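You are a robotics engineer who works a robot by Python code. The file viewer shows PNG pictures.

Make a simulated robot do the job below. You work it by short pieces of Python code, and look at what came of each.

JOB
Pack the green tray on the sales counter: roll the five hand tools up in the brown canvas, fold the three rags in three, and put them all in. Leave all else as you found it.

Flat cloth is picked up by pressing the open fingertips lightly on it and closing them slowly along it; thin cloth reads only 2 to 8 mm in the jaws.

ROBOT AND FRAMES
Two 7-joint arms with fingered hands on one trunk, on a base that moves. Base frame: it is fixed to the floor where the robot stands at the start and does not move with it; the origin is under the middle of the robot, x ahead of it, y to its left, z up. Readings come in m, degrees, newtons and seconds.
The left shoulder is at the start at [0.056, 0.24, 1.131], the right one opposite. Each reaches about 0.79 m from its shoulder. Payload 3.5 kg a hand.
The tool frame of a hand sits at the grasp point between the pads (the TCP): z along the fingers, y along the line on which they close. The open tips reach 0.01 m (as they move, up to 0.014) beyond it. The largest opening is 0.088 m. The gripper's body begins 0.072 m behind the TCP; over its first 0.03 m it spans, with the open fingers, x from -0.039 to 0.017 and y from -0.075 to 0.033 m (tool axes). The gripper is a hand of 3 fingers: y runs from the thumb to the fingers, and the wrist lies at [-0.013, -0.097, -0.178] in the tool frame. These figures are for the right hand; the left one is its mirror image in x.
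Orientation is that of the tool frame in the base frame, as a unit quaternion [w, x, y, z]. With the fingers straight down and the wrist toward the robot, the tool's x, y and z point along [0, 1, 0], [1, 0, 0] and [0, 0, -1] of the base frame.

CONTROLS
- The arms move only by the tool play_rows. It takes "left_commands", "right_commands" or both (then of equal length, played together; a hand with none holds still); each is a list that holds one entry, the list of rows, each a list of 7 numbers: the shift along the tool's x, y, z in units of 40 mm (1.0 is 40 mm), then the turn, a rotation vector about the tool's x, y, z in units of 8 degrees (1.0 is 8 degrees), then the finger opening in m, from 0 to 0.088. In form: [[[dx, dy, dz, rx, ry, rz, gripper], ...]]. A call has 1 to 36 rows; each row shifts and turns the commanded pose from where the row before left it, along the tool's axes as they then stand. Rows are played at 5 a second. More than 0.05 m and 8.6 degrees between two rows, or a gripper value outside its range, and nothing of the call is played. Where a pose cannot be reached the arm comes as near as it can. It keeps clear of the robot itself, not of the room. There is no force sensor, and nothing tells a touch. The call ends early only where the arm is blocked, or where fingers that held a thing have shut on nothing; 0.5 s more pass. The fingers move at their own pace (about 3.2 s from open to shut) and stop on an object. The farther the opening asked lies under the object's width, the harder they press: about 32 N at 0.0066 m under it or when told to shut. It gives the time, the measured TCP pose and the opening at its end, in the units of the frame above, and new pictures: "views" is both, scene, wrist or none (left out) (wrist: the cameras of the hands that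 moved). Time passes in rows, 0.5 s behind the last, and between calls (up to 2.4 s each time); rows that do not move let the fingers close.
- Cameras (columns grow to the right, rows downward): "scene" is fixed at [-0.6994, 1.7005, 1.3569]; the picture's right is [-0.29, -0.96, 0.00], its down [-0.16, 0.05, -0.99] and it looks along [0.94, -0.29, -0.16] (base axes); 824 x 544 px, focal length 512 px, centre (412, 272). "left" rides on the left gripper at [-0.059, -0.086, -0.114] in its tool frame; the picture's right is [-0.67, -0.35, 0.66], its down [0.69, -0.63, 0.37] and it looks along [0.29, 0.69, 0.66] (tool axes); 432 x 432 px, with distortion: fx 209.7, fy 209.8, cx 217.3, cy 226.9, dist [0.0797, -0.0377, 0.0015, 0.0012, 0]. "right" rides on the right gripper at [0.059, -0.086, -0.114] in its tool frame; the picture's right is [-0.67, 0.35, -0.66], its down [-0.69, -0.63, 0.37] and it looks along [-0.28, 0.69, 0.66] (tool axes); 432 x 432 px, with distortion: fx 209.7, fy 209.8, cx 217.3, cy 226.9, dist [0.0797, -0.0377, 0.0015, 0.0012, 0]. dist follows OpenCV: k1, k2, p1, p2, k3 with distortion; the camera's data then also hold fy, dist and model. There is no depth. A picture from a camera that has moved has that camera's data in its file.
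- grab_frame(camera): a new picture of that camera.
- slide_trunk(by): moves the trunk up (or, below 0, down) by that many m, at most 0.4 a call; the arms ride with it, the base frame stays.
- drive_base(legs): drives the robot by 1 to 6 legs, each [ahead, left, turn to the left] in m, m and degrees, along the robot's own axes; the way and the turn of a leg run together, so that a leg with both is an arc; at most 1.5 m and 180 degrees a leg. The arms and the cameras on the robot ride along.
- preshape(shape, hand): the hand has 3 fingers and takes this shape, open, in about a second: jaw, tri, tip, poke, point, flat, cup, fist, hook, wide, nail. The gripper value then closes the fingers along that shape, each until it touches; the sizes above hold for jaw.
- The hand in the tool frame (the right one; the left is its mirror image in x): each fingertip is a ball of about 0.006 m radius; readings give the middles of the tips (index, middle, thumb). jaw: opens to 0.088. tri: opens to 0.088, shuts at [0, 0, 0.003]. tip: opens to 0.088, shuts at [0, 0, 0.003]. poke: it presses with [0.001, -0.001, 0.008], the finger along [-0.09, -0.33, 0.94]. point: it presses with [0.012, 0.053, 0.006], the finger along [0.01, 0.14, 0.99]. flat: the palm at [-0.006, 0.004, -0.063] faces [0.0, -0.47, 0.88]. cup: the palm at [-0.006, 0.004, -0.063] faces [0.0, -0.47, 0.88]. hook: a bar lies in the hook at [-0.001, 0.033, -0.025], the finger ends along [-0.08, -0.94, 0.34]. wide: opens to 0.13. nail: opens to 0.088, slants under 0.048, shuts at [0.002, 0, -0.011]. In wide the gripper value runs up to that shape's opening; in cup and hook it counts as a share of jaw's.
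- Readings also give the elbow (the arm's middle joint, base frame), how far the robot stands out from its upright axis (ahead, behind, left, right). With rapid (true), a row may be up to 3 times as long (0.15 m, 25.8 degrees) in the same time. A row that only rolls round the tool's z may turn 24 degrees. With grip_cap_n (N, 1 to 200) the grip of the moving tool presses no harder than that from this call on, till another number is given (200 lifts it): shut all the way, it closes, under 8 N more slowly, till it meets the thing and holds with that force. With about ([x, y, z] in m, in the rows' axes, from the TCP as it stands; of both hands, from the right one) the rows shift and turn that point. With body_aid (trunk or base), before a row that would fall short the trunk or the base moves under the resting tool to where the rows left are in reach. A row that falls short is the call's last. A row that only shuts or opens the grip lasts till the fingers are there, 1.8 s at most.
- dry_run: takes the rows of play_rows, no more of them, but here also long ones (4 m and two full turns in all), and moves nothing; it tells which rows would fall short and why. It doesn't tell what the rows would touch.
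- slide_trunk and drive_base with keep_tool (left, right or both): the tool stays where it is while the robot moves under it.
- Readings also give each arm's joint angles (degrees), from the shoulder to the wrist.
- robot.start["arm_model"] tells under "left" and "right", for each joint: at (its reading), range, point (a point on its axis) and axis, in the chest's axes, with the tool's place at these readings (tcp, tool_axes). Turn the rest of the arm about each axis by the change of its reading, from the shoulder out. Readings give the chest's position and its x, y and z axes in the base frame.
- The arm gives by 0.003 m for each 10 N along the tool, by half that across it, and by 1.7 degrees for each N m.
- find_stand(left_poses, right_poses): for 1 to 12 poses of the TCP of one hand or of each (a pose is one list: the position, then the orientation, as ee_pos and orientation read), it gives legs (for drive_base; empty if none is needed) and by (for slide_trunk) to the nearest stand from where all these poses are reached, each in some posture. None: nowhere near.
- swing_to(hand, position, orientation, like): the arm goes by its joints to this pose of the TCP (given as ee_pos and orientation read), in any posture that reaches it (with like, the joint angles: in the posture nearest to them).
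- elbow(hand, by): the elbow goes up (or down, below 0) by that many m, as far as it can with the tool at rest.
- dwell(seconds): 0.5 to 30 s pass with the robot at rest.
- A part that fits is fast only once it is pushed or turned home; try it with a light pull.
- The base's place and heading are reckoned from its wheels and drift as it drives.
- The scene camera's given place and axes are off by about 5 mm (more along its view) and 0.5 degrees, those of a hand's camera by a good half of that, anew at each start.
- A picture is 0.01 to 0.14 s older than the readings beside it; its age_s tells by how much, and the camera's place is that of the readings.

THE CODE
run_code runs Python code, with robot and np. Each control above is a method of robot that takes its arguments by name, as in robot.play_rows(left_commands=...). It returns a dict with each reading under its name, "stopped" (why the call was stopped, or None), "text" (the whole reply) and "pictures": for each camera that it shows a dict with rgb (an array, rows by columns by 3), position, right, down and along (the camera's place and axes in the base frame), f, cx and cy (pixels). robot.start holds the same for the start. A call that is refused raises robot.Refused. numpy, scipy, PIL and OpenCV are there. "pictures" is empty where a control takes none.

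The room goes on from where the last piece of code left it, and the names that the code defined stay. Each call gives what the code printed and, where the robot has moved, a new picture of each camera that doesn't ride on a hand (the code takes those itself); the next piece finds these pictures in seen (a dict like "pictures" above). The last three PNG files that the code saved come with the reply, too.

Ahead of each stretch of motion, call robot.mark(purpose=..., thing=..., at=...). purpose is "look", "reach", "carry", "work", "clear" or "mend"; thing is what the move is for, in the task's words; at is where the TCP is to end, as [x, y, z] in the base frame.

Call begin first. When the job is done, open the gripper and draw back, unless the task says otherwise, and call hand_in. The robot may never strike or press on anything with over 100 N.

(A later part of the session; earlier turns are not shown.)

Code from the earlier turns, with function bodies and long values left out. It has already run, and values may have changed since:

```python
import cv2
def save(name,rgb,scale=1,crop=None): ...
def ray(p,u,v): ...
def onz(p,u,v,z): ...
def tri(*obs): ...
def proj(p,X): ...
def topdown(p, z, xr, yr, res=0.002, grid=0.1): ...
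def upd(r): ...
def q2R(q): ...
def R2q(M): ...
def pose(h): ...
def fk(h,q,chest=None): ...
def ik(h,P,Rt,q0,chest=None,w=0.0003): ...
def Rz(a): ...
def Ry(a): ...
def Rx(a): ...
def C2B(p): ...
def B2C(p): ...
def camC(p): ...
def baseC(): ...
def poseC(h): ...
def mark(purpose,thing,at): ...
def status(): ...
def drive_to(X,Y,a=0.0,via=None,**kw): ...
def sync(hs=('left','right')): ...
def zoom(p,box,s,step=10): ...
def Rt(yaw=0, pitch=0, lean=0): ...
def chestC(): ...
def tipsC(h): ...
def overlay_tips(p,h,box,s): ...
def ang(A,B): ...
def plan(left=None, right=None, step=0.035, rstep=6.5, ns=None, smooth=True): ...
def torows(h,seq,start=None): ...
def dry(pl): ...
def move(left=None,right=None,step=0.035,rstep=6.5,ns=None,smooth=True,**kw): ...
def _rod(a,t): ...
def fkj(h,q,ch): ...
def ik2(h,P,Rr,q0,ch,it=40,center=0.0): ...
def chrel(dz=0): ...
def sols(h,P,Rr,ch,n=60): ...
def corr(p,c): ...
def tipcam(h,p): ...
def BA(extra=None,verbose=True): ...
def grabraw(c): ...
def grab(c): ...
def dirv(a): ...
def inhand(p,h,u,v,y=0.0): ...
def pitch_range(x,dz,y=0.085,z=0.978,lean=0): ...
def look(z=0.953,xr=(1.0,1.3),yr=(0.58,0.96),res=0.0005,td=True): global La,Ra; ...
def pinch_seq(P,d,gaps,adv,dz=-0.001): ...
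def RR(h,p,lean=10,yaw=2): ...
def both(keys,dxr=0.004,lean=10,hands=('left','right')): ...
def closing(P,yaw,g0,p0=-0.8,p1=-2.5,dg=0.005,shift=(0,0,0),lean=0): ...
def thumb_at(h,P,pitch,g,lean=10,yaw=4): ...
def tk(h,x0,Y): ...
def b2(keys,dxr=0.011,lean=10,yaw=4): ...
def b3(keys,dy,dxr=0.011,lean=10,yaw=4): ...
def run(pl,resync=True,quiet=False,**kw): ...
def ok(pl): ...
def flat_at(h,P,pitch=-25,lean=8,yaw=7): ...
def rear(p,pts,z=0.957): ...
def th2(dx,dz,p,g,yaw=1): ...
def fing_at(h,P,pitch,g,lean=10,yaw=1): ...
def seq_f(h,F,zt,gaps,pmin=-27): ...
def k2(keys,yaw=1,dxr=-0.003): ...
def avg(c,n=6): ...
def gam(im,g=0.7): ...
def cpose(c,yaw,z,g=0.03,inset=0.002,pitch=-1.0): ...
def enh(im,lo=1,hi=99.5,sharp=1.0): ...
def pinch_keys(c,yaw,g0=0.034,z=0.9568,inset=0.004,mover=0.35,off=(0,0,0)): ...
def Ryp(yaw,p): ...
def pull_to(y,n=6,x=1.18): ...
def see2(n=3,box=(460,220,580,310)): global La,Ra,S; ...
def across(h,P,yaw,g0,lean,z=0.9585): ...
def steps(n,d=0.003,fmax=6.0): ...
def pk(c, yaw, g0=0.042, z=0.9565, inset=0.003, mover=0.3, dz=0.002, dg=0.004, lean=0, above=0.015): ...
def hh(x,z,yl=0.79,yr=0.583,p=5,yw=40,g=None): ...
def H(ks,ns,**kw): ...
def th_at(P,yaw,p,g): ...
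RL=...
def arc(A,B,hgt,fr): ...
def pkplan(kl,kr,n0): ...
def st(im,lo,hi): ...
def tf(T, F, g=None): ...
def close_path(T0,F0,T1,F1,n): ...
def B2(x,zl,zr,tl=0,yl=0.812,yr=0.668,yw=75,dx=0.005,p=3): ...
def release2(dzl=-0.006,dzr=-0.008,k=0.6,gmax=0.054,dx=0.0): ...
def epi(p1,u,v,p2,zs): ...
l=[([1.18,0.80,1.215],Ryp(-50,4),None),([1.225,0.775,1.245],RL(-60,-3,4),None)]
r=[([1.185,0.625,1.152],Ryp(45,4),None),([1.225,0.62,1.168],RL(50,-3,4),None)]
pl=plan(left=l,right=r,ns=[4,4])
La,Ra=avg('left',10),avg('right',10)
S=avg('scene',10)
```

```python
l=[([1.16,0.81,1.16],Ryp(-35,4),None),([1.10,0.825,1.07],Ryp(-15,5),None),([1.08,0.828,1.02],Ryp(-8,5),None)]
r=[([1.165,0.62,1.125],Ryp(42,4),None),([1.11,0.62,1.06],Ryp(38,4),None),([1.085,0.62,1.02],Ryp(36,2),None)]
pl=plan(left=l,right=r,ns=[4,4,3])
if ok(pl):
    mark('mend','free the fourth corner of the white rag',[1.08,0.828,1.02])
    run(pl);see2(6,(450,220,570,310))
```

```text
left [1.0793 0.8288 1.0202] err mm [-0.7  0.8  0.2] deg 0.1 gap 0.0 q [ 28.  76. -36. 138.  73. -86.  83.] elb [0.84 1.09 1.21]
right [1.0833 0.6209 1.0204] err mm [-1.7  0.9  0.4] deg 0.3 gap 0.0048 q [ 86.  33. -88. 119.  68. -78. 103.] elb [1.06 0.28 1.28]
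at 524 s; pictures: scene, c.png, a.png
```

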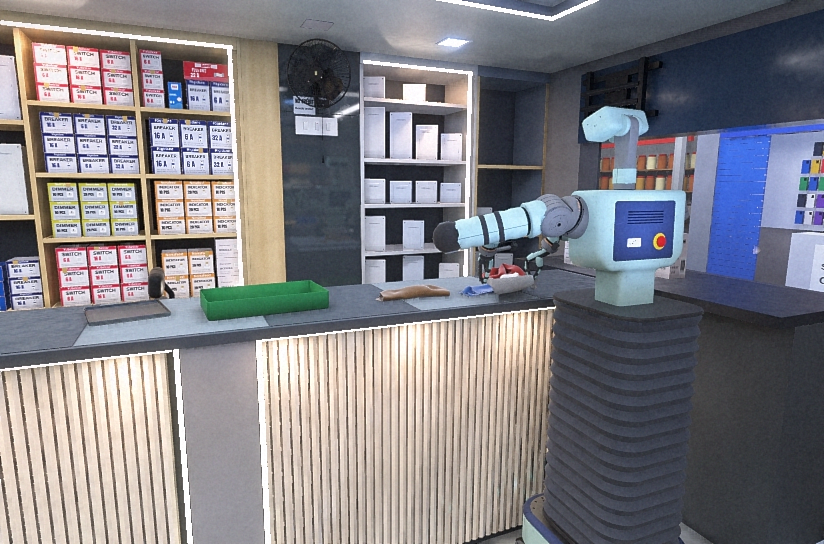

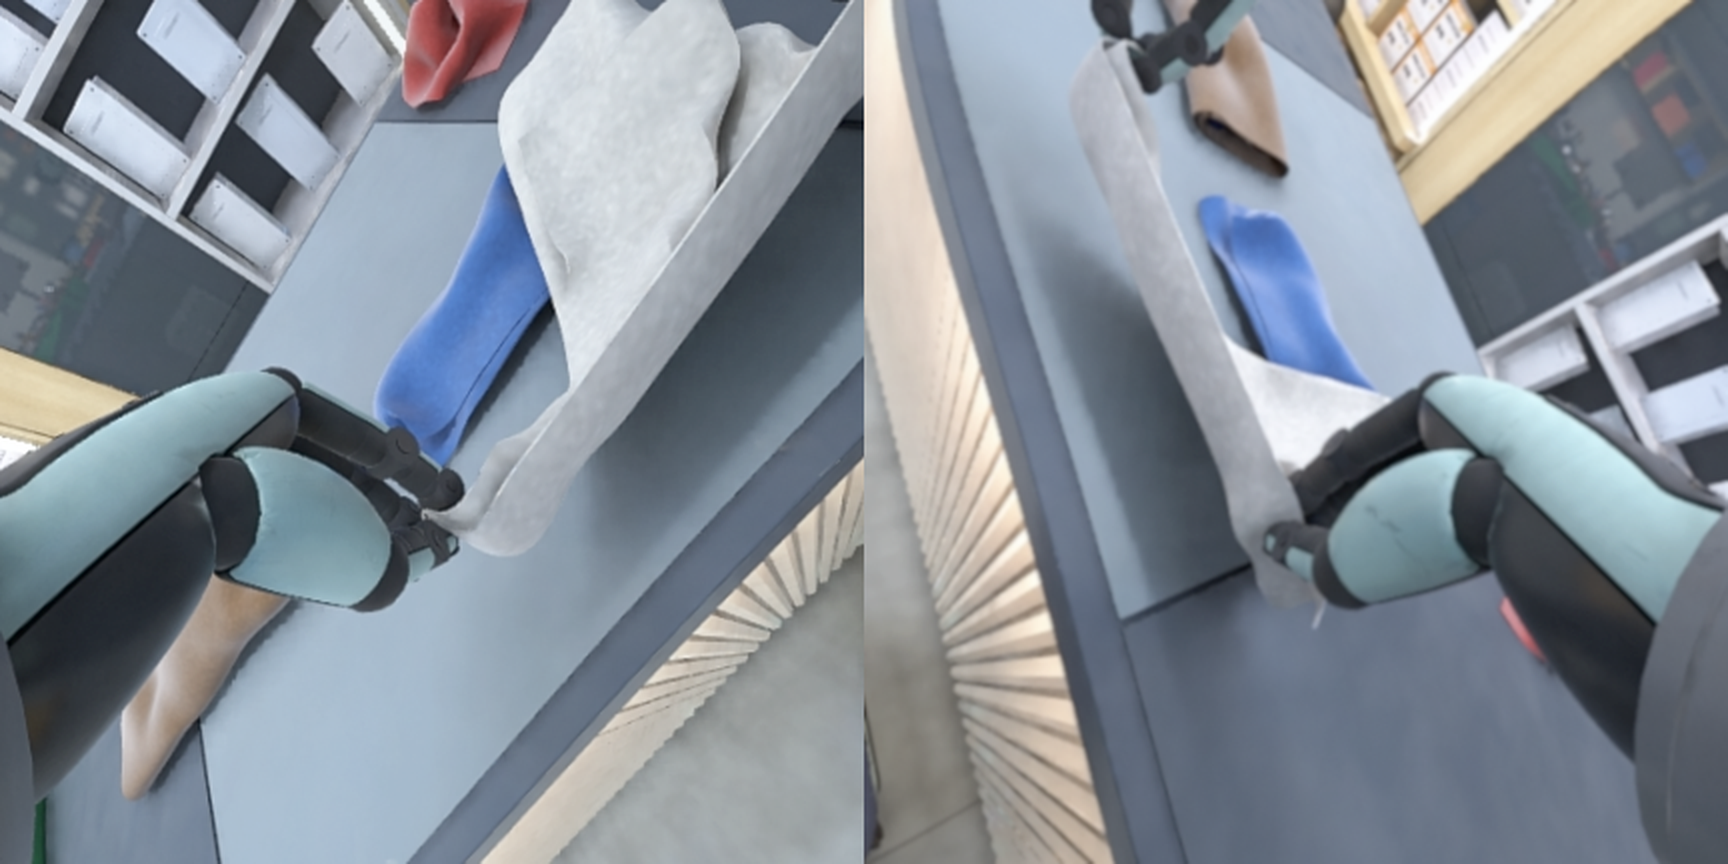

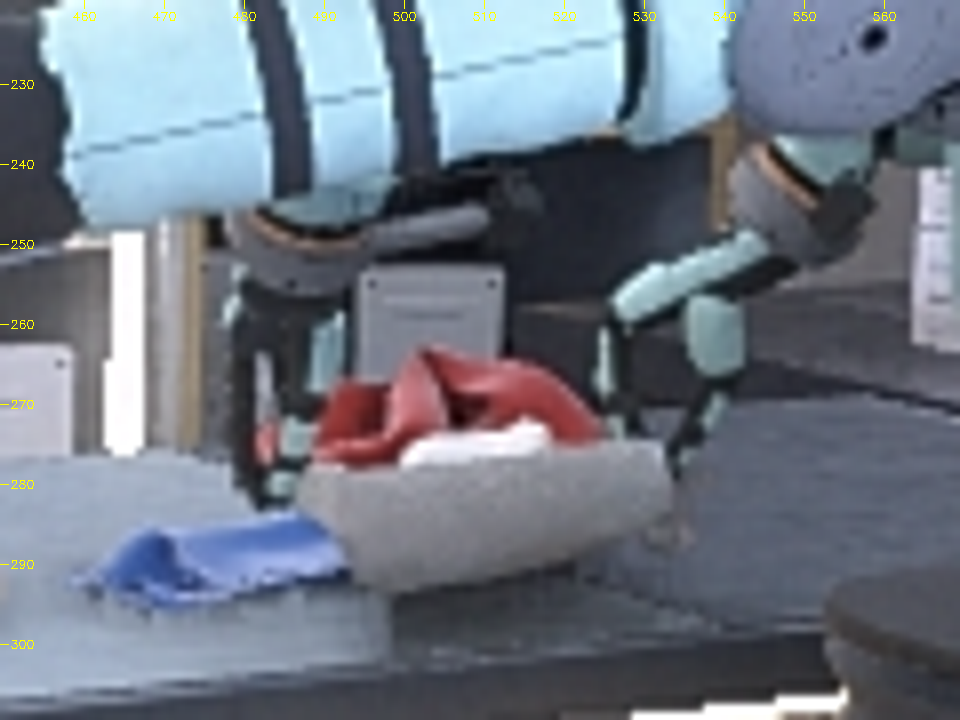

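```python
pl=plan(left=[([1.10,0.82,1.06],Ryp(-52,8),None)],right=[([1.085,0.62,0.995],Ryp(36,2),None)],ns=[7])
if ok(pl): run(pl);see2(10,None)
save('a.png',st(zoom(La,(160,20,330,190),6),40,230))
save('b.png',topdown(La,0.985,(1.04,1.34),(0.52,0.86),0.0004,0.05))
```

```text
left [1.1002 0.8194 1.0611] err mm [ 0.2 -0.6  1.1] deg 0.3 gap 0.0 q [ 36.  77. -32. 125. 106. -78.  21.] elb [0.86 1.09 1.23]
right [1.0839 0.6218 0.9955] err mm [-1.1  1.8  0.5] deg 0.5 gap 0.0048 q [ 83.  32. -90. 118.  64. -77. 102.] elb [1.06 0.28 1.26]
at 526 s; pictures: scene, c.png, a.png, b.png
```

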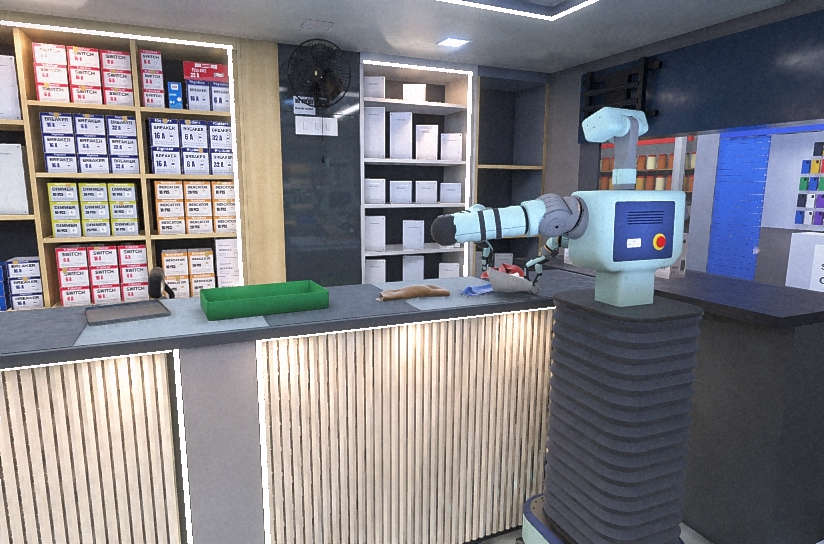

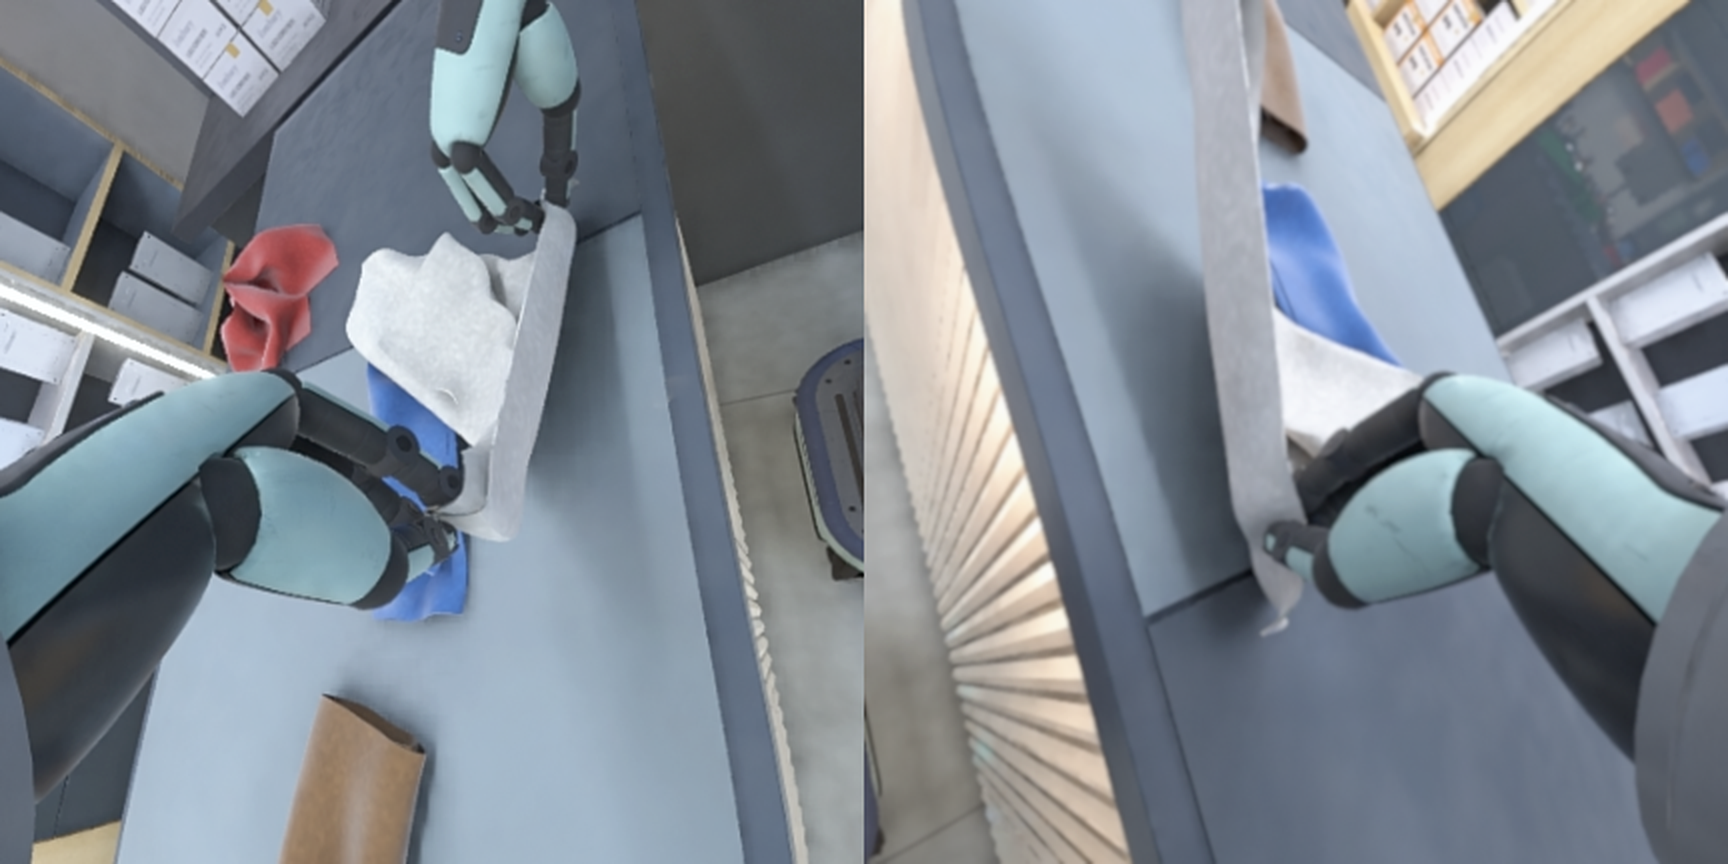

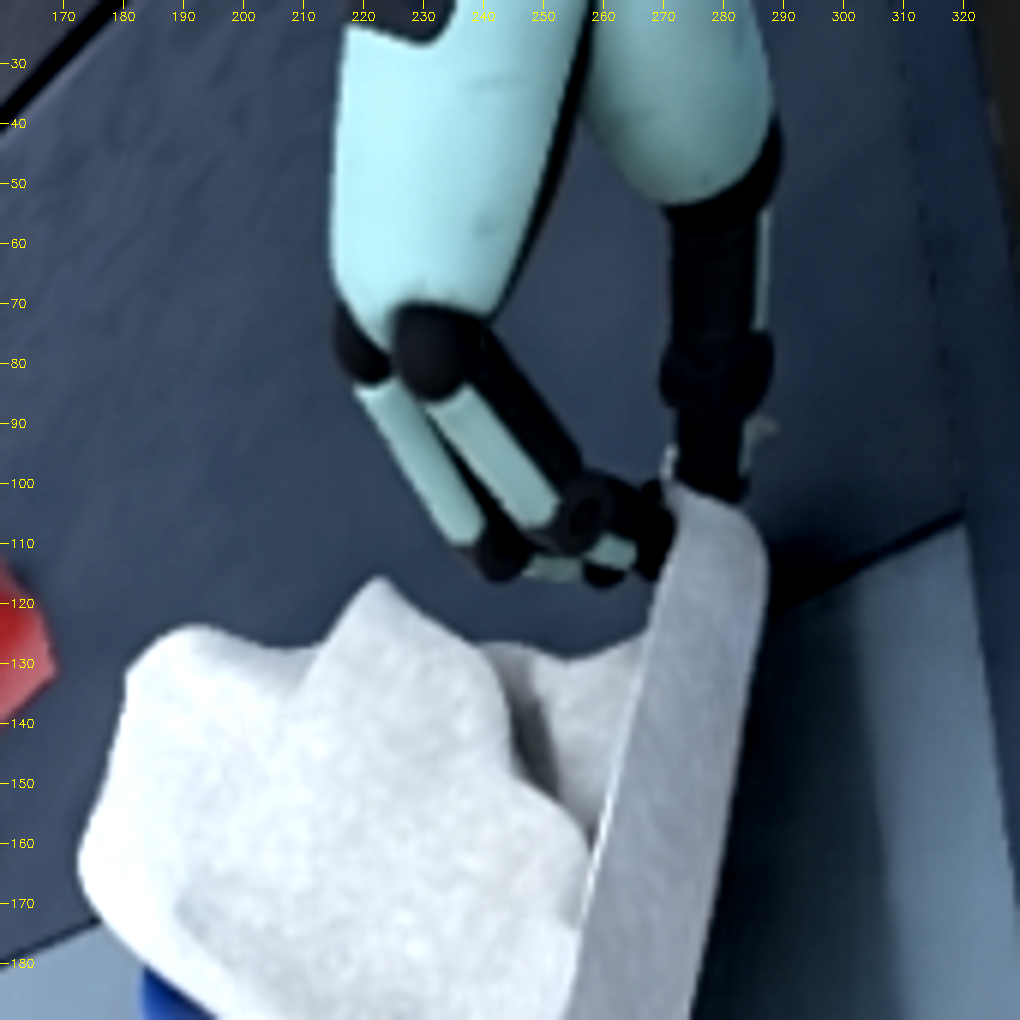

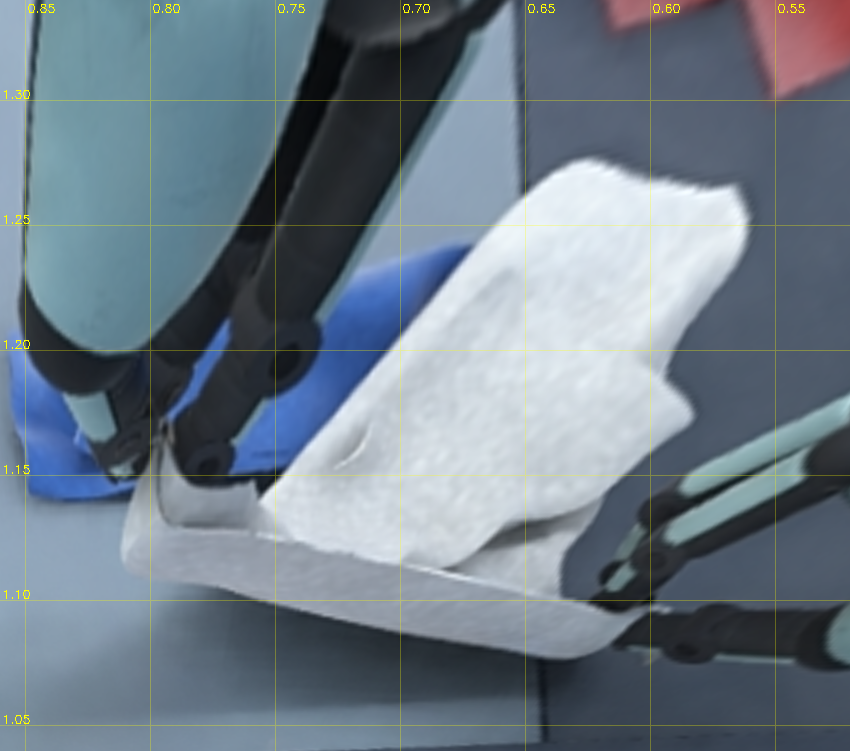

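```python
l=[([1.085,0.815,0.975],Ryp(-45,4),None),(None,None,0.02),([1.083,0.82,0.978],None,0.036),([1.09,0.825,1.03],Ryp(-50,4),0.04),([1.18,0.70,1.085],Ryp(-80,10),0.04)]
r=[([1.085,0.61,0.985],None,None),(None,None,None),(None,None,None),([1.085,0.59,0.985],None,None),([1.088,0.545,0.985],Ryp(40,2),None)]
pl=plan(left=l,right=r,ns=[4,3,3,2,6])
if ok(pl): run(pl);see2(10,(470,230,590,310))
save('b.png',topdown(La,0.985,(1.04,1.34),(0.50,0.84),0.0004,0.05))
```

```text
left [1.1806 0.7    1.0838] err mm [ 0.6  0.  -1.2] deg 0.2 gap 0.039 q [ 62.  49. -46.  99. 118. -96.   4.] elb [1.   0.98 1.21]
right [1.0879 0.5452 0.9843] err mm [-0.1  0.2 -0.7] deg 0.1 gap 0.0021 q [ 79.  46. -92. 125.  57. -67.  92.] elb [1.03 0.21 1.26]
at 531 s; pictures: scene, c.png, a.png, b.png
```

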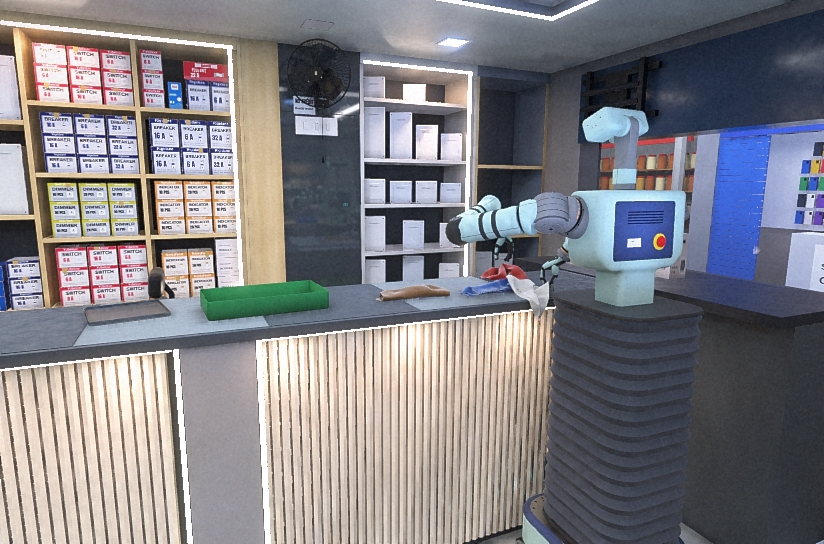

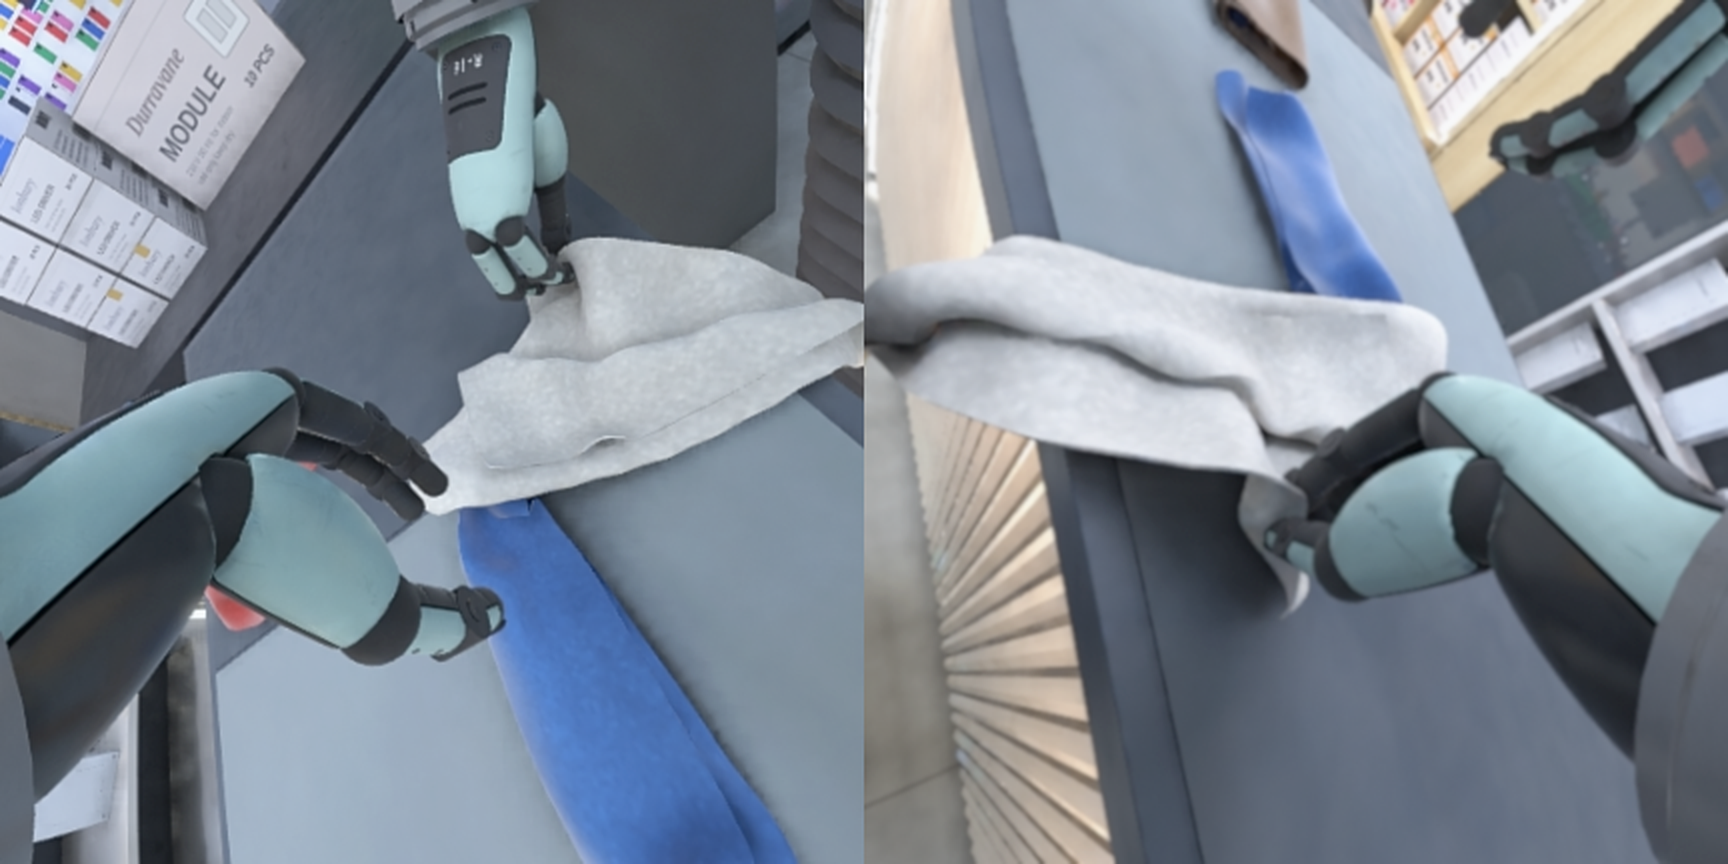

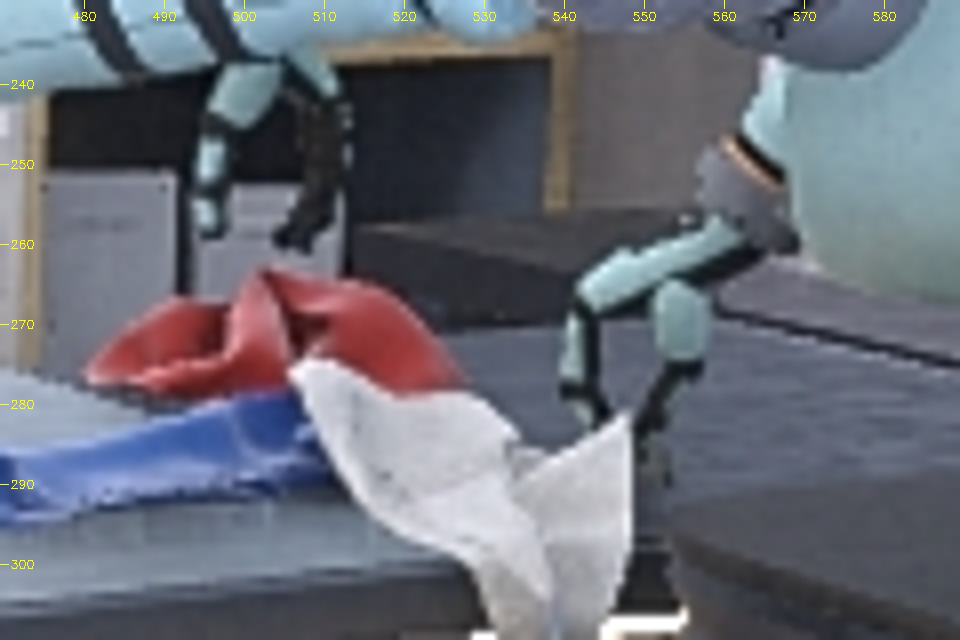

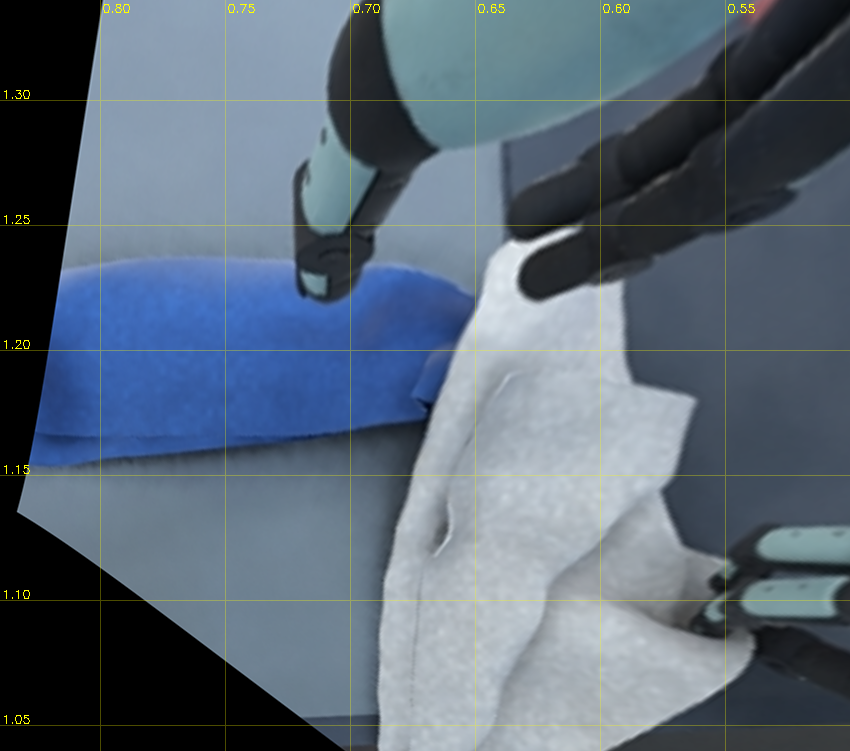

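```python
La=avg('left',24)
z=zoom(La,(205,150,400,265),8);g=cv2.cvtColor(z,cv2.COLOR_RGB2GRAY)
save('a.png',st(z,110,215))
save('b.png',st(zoom(La,(205,165,325,262),12),120,215))
Ra=avg('right',16);save('c.png',st(zoom(Ra,(120,130,300,250),8),100,240))
```

```text
at 531 s; pictures: a.png, b.png, c.png
```

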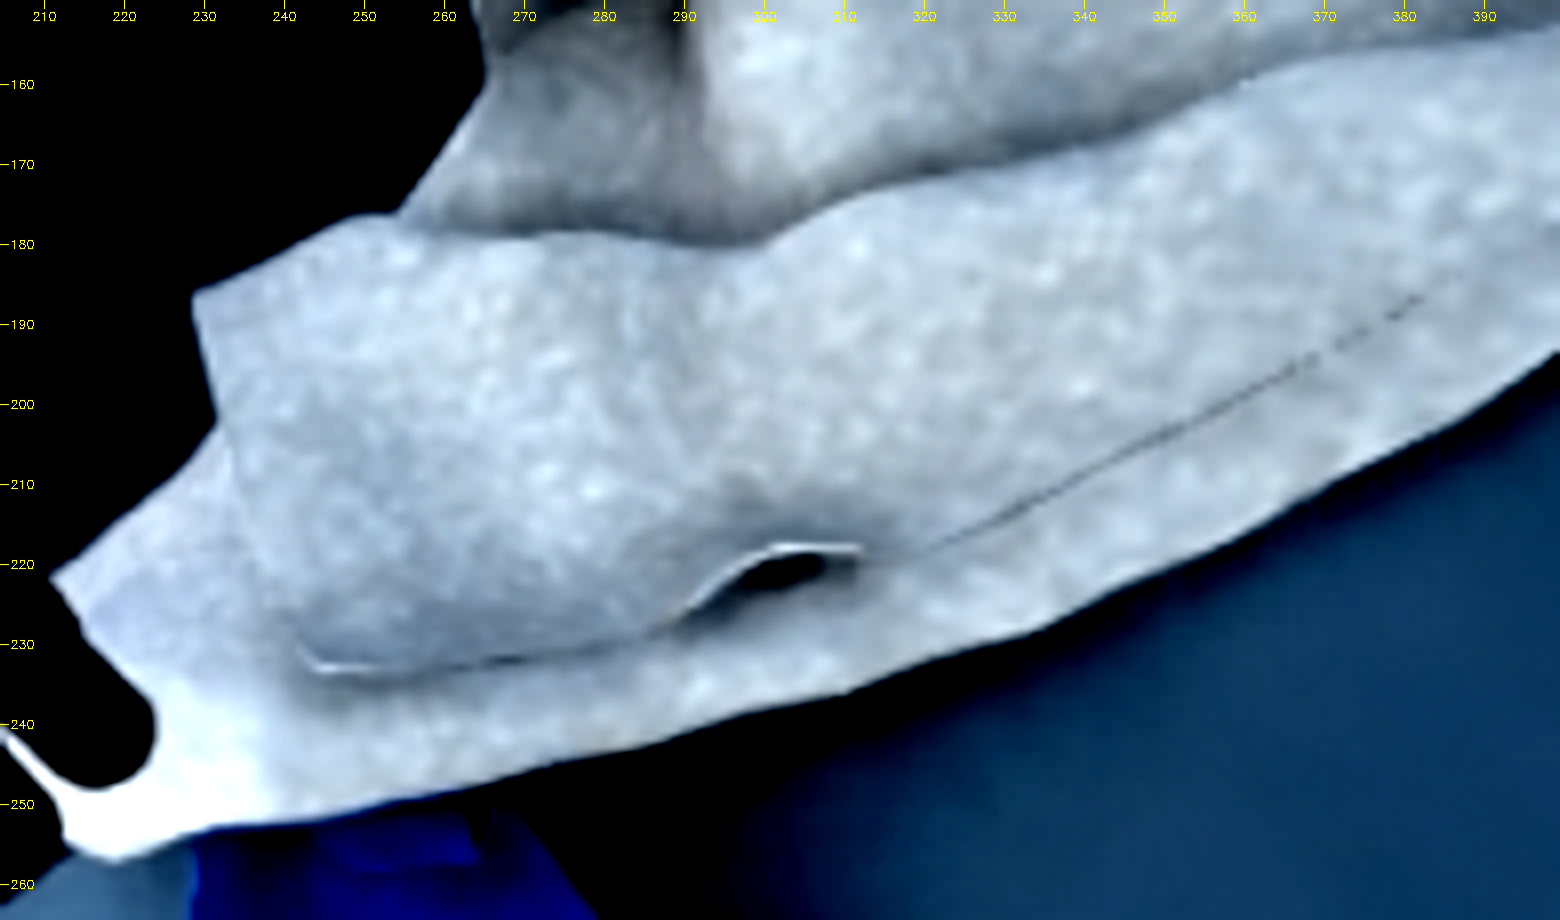

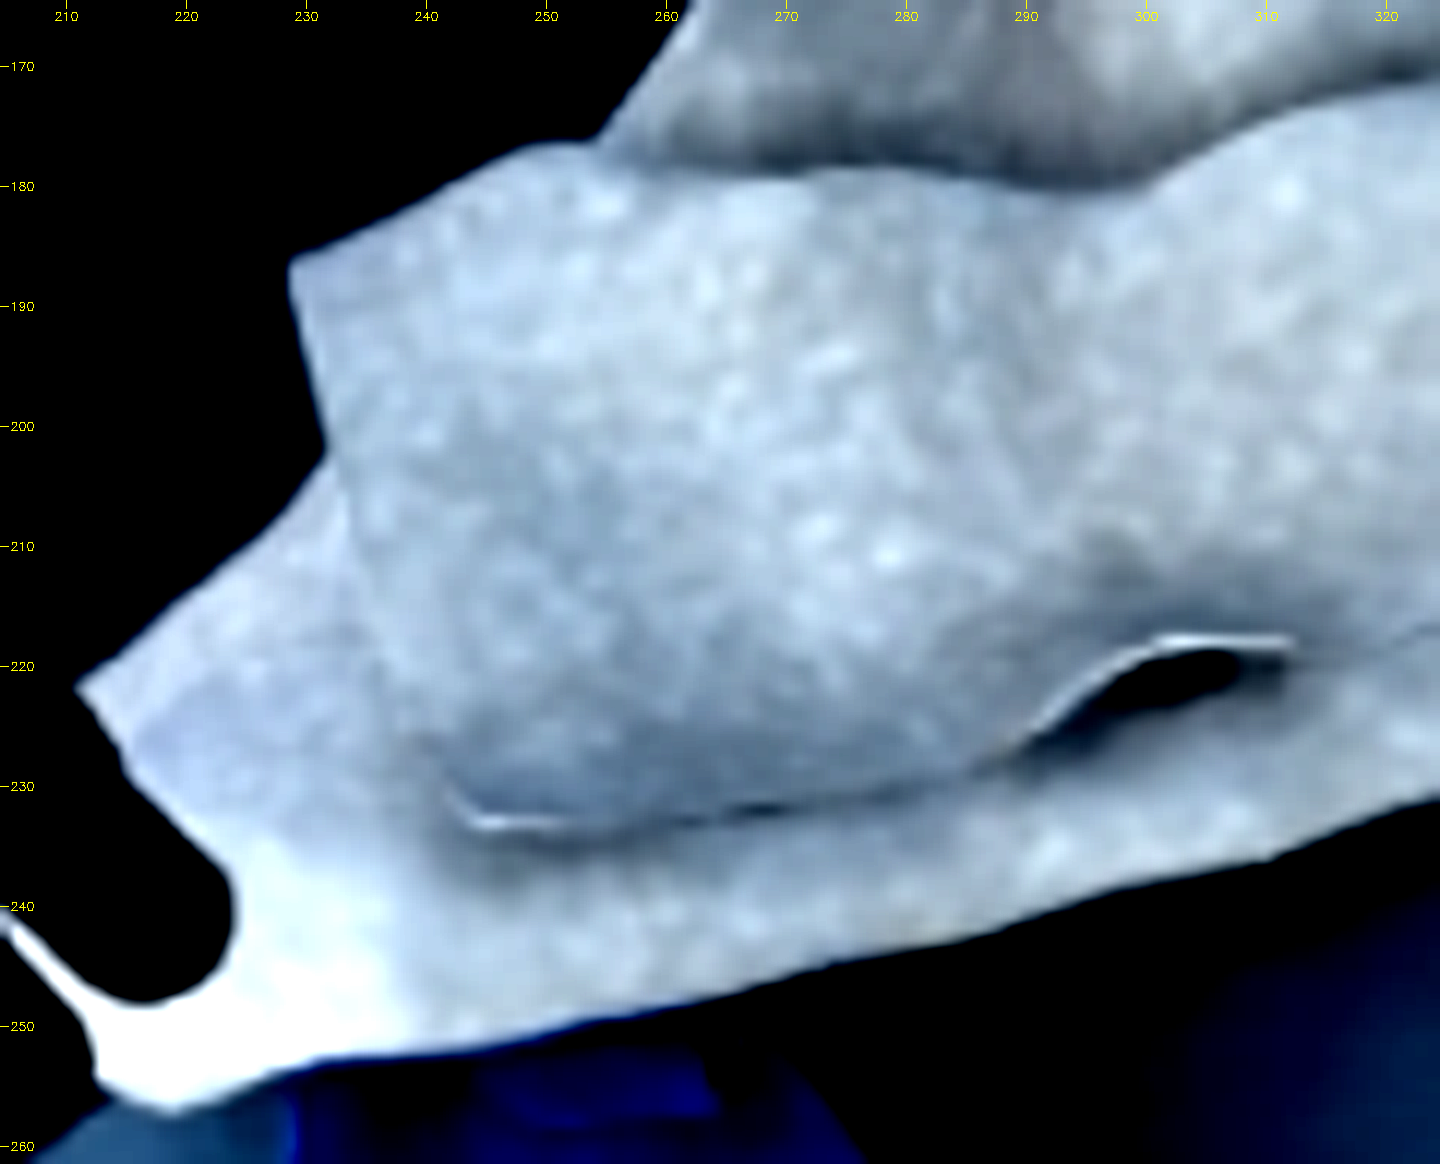

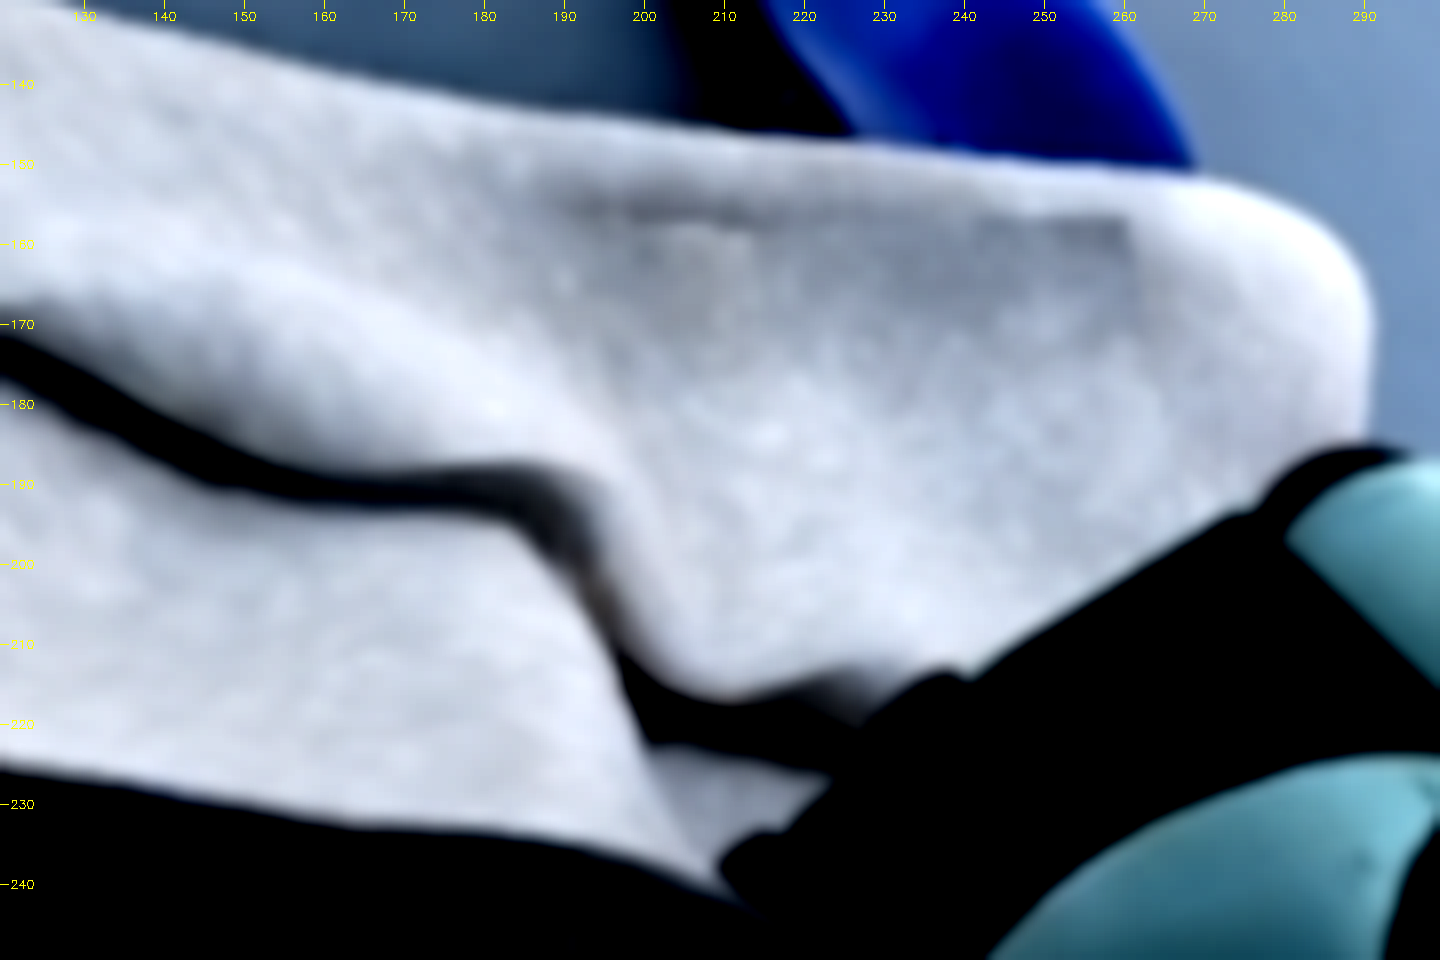

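```python
print('W3',tri((La,243.5,233),(Ra,261,157)))
print('cres',tri((La,303,218),(Ra,208,158)))
print('fold',tri((La,300,180),(Ra,193,189)))
print('far',tri((La,217,256),(Ra,285,157)))
print('low',tri((La,255,177),(Ra,209,217)))
for e in epi(La,229,186,Ra,[0.96,0.97,0.98,0.99]):print(e)
for e in epi(La,265,249,Ra,[0.97,0.98,0.99,1.0]):print(e)
```

```text
W3 (array([1.1852, 0.6445, 1.002 ]), [0.0003140075517335409, 0.0003140075517335445])
cres (array([1.1292, 0.6528, 0.9742]), [0.005324789434486541, 0.005324789434486124])
fold (array([1.1044, 0.6146, 0.9738]), [0.00038691925362434754, 0.0003869192536241963])
far (array([1.2277, 0.6503, 1.0071]), [0.0023319615501704487, 0.0023319615501702523])
low (array([1.1329, 0.5834, 0.9736]), [0.015471923372846894, 0.015471923372846662])
(0.96, [1.187, 0.541], [261.2, 260.3])
(0.97, [1.184, 0.549], [264.4, 250.9])
(0.98, [1.181, 0.558], [267.8, 240.9])
(0.99, [1.178, 0.566], [271.5, 230.2])
(0.97, [1.181, 0.663], [232.2, 158.4])
(0.98, [1.178, 0.666], [235.7, 150.0])
(0.99, [1.175, 0.67], [239.5, 140.9])
(1.0, [1.172, 0.674], [243.5, 131.2])
at 531 s; pictures: none, as the robot has not moved
```

```python
pl=plan(left=[([1.178,0.63,1.06],Ryp(-84,6),0.04),([1.176,0.585,1.03],Ryp(-86,6),0.04)],right=[([1.09,0.515,0.985],None,None),([1.092,0.495,0.982],Ryp(45,2),None)],ns=[3,3])
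if ok(pl): run(pl);see2(10,(470,230,590,320))
save('b.png',np.hstack([topdown(p,0.978,(1.04,1.30),(0.46,0.72),0.0004,0.05) for p in (La,Ra)]))
```

```text
left [1.1758 0.586  1.0298] err mm [-0.2  1.  -0.2] deg 0.1 gap 0.039 q [ 62.  32. -51.  91. 106. -88.   1.] elb [1.02 0.9  1.17]
right [1.091  0.4955 0.9818] err mm [-1.   0.5 -0.2] deg 0.3 gap 0.0021 q [ 78.  57. -94. 128.  55. -56.  78.] elb [1.   0.16 1.27]
at 534 s; pictures: scene, c.png, a.png, b.png
```

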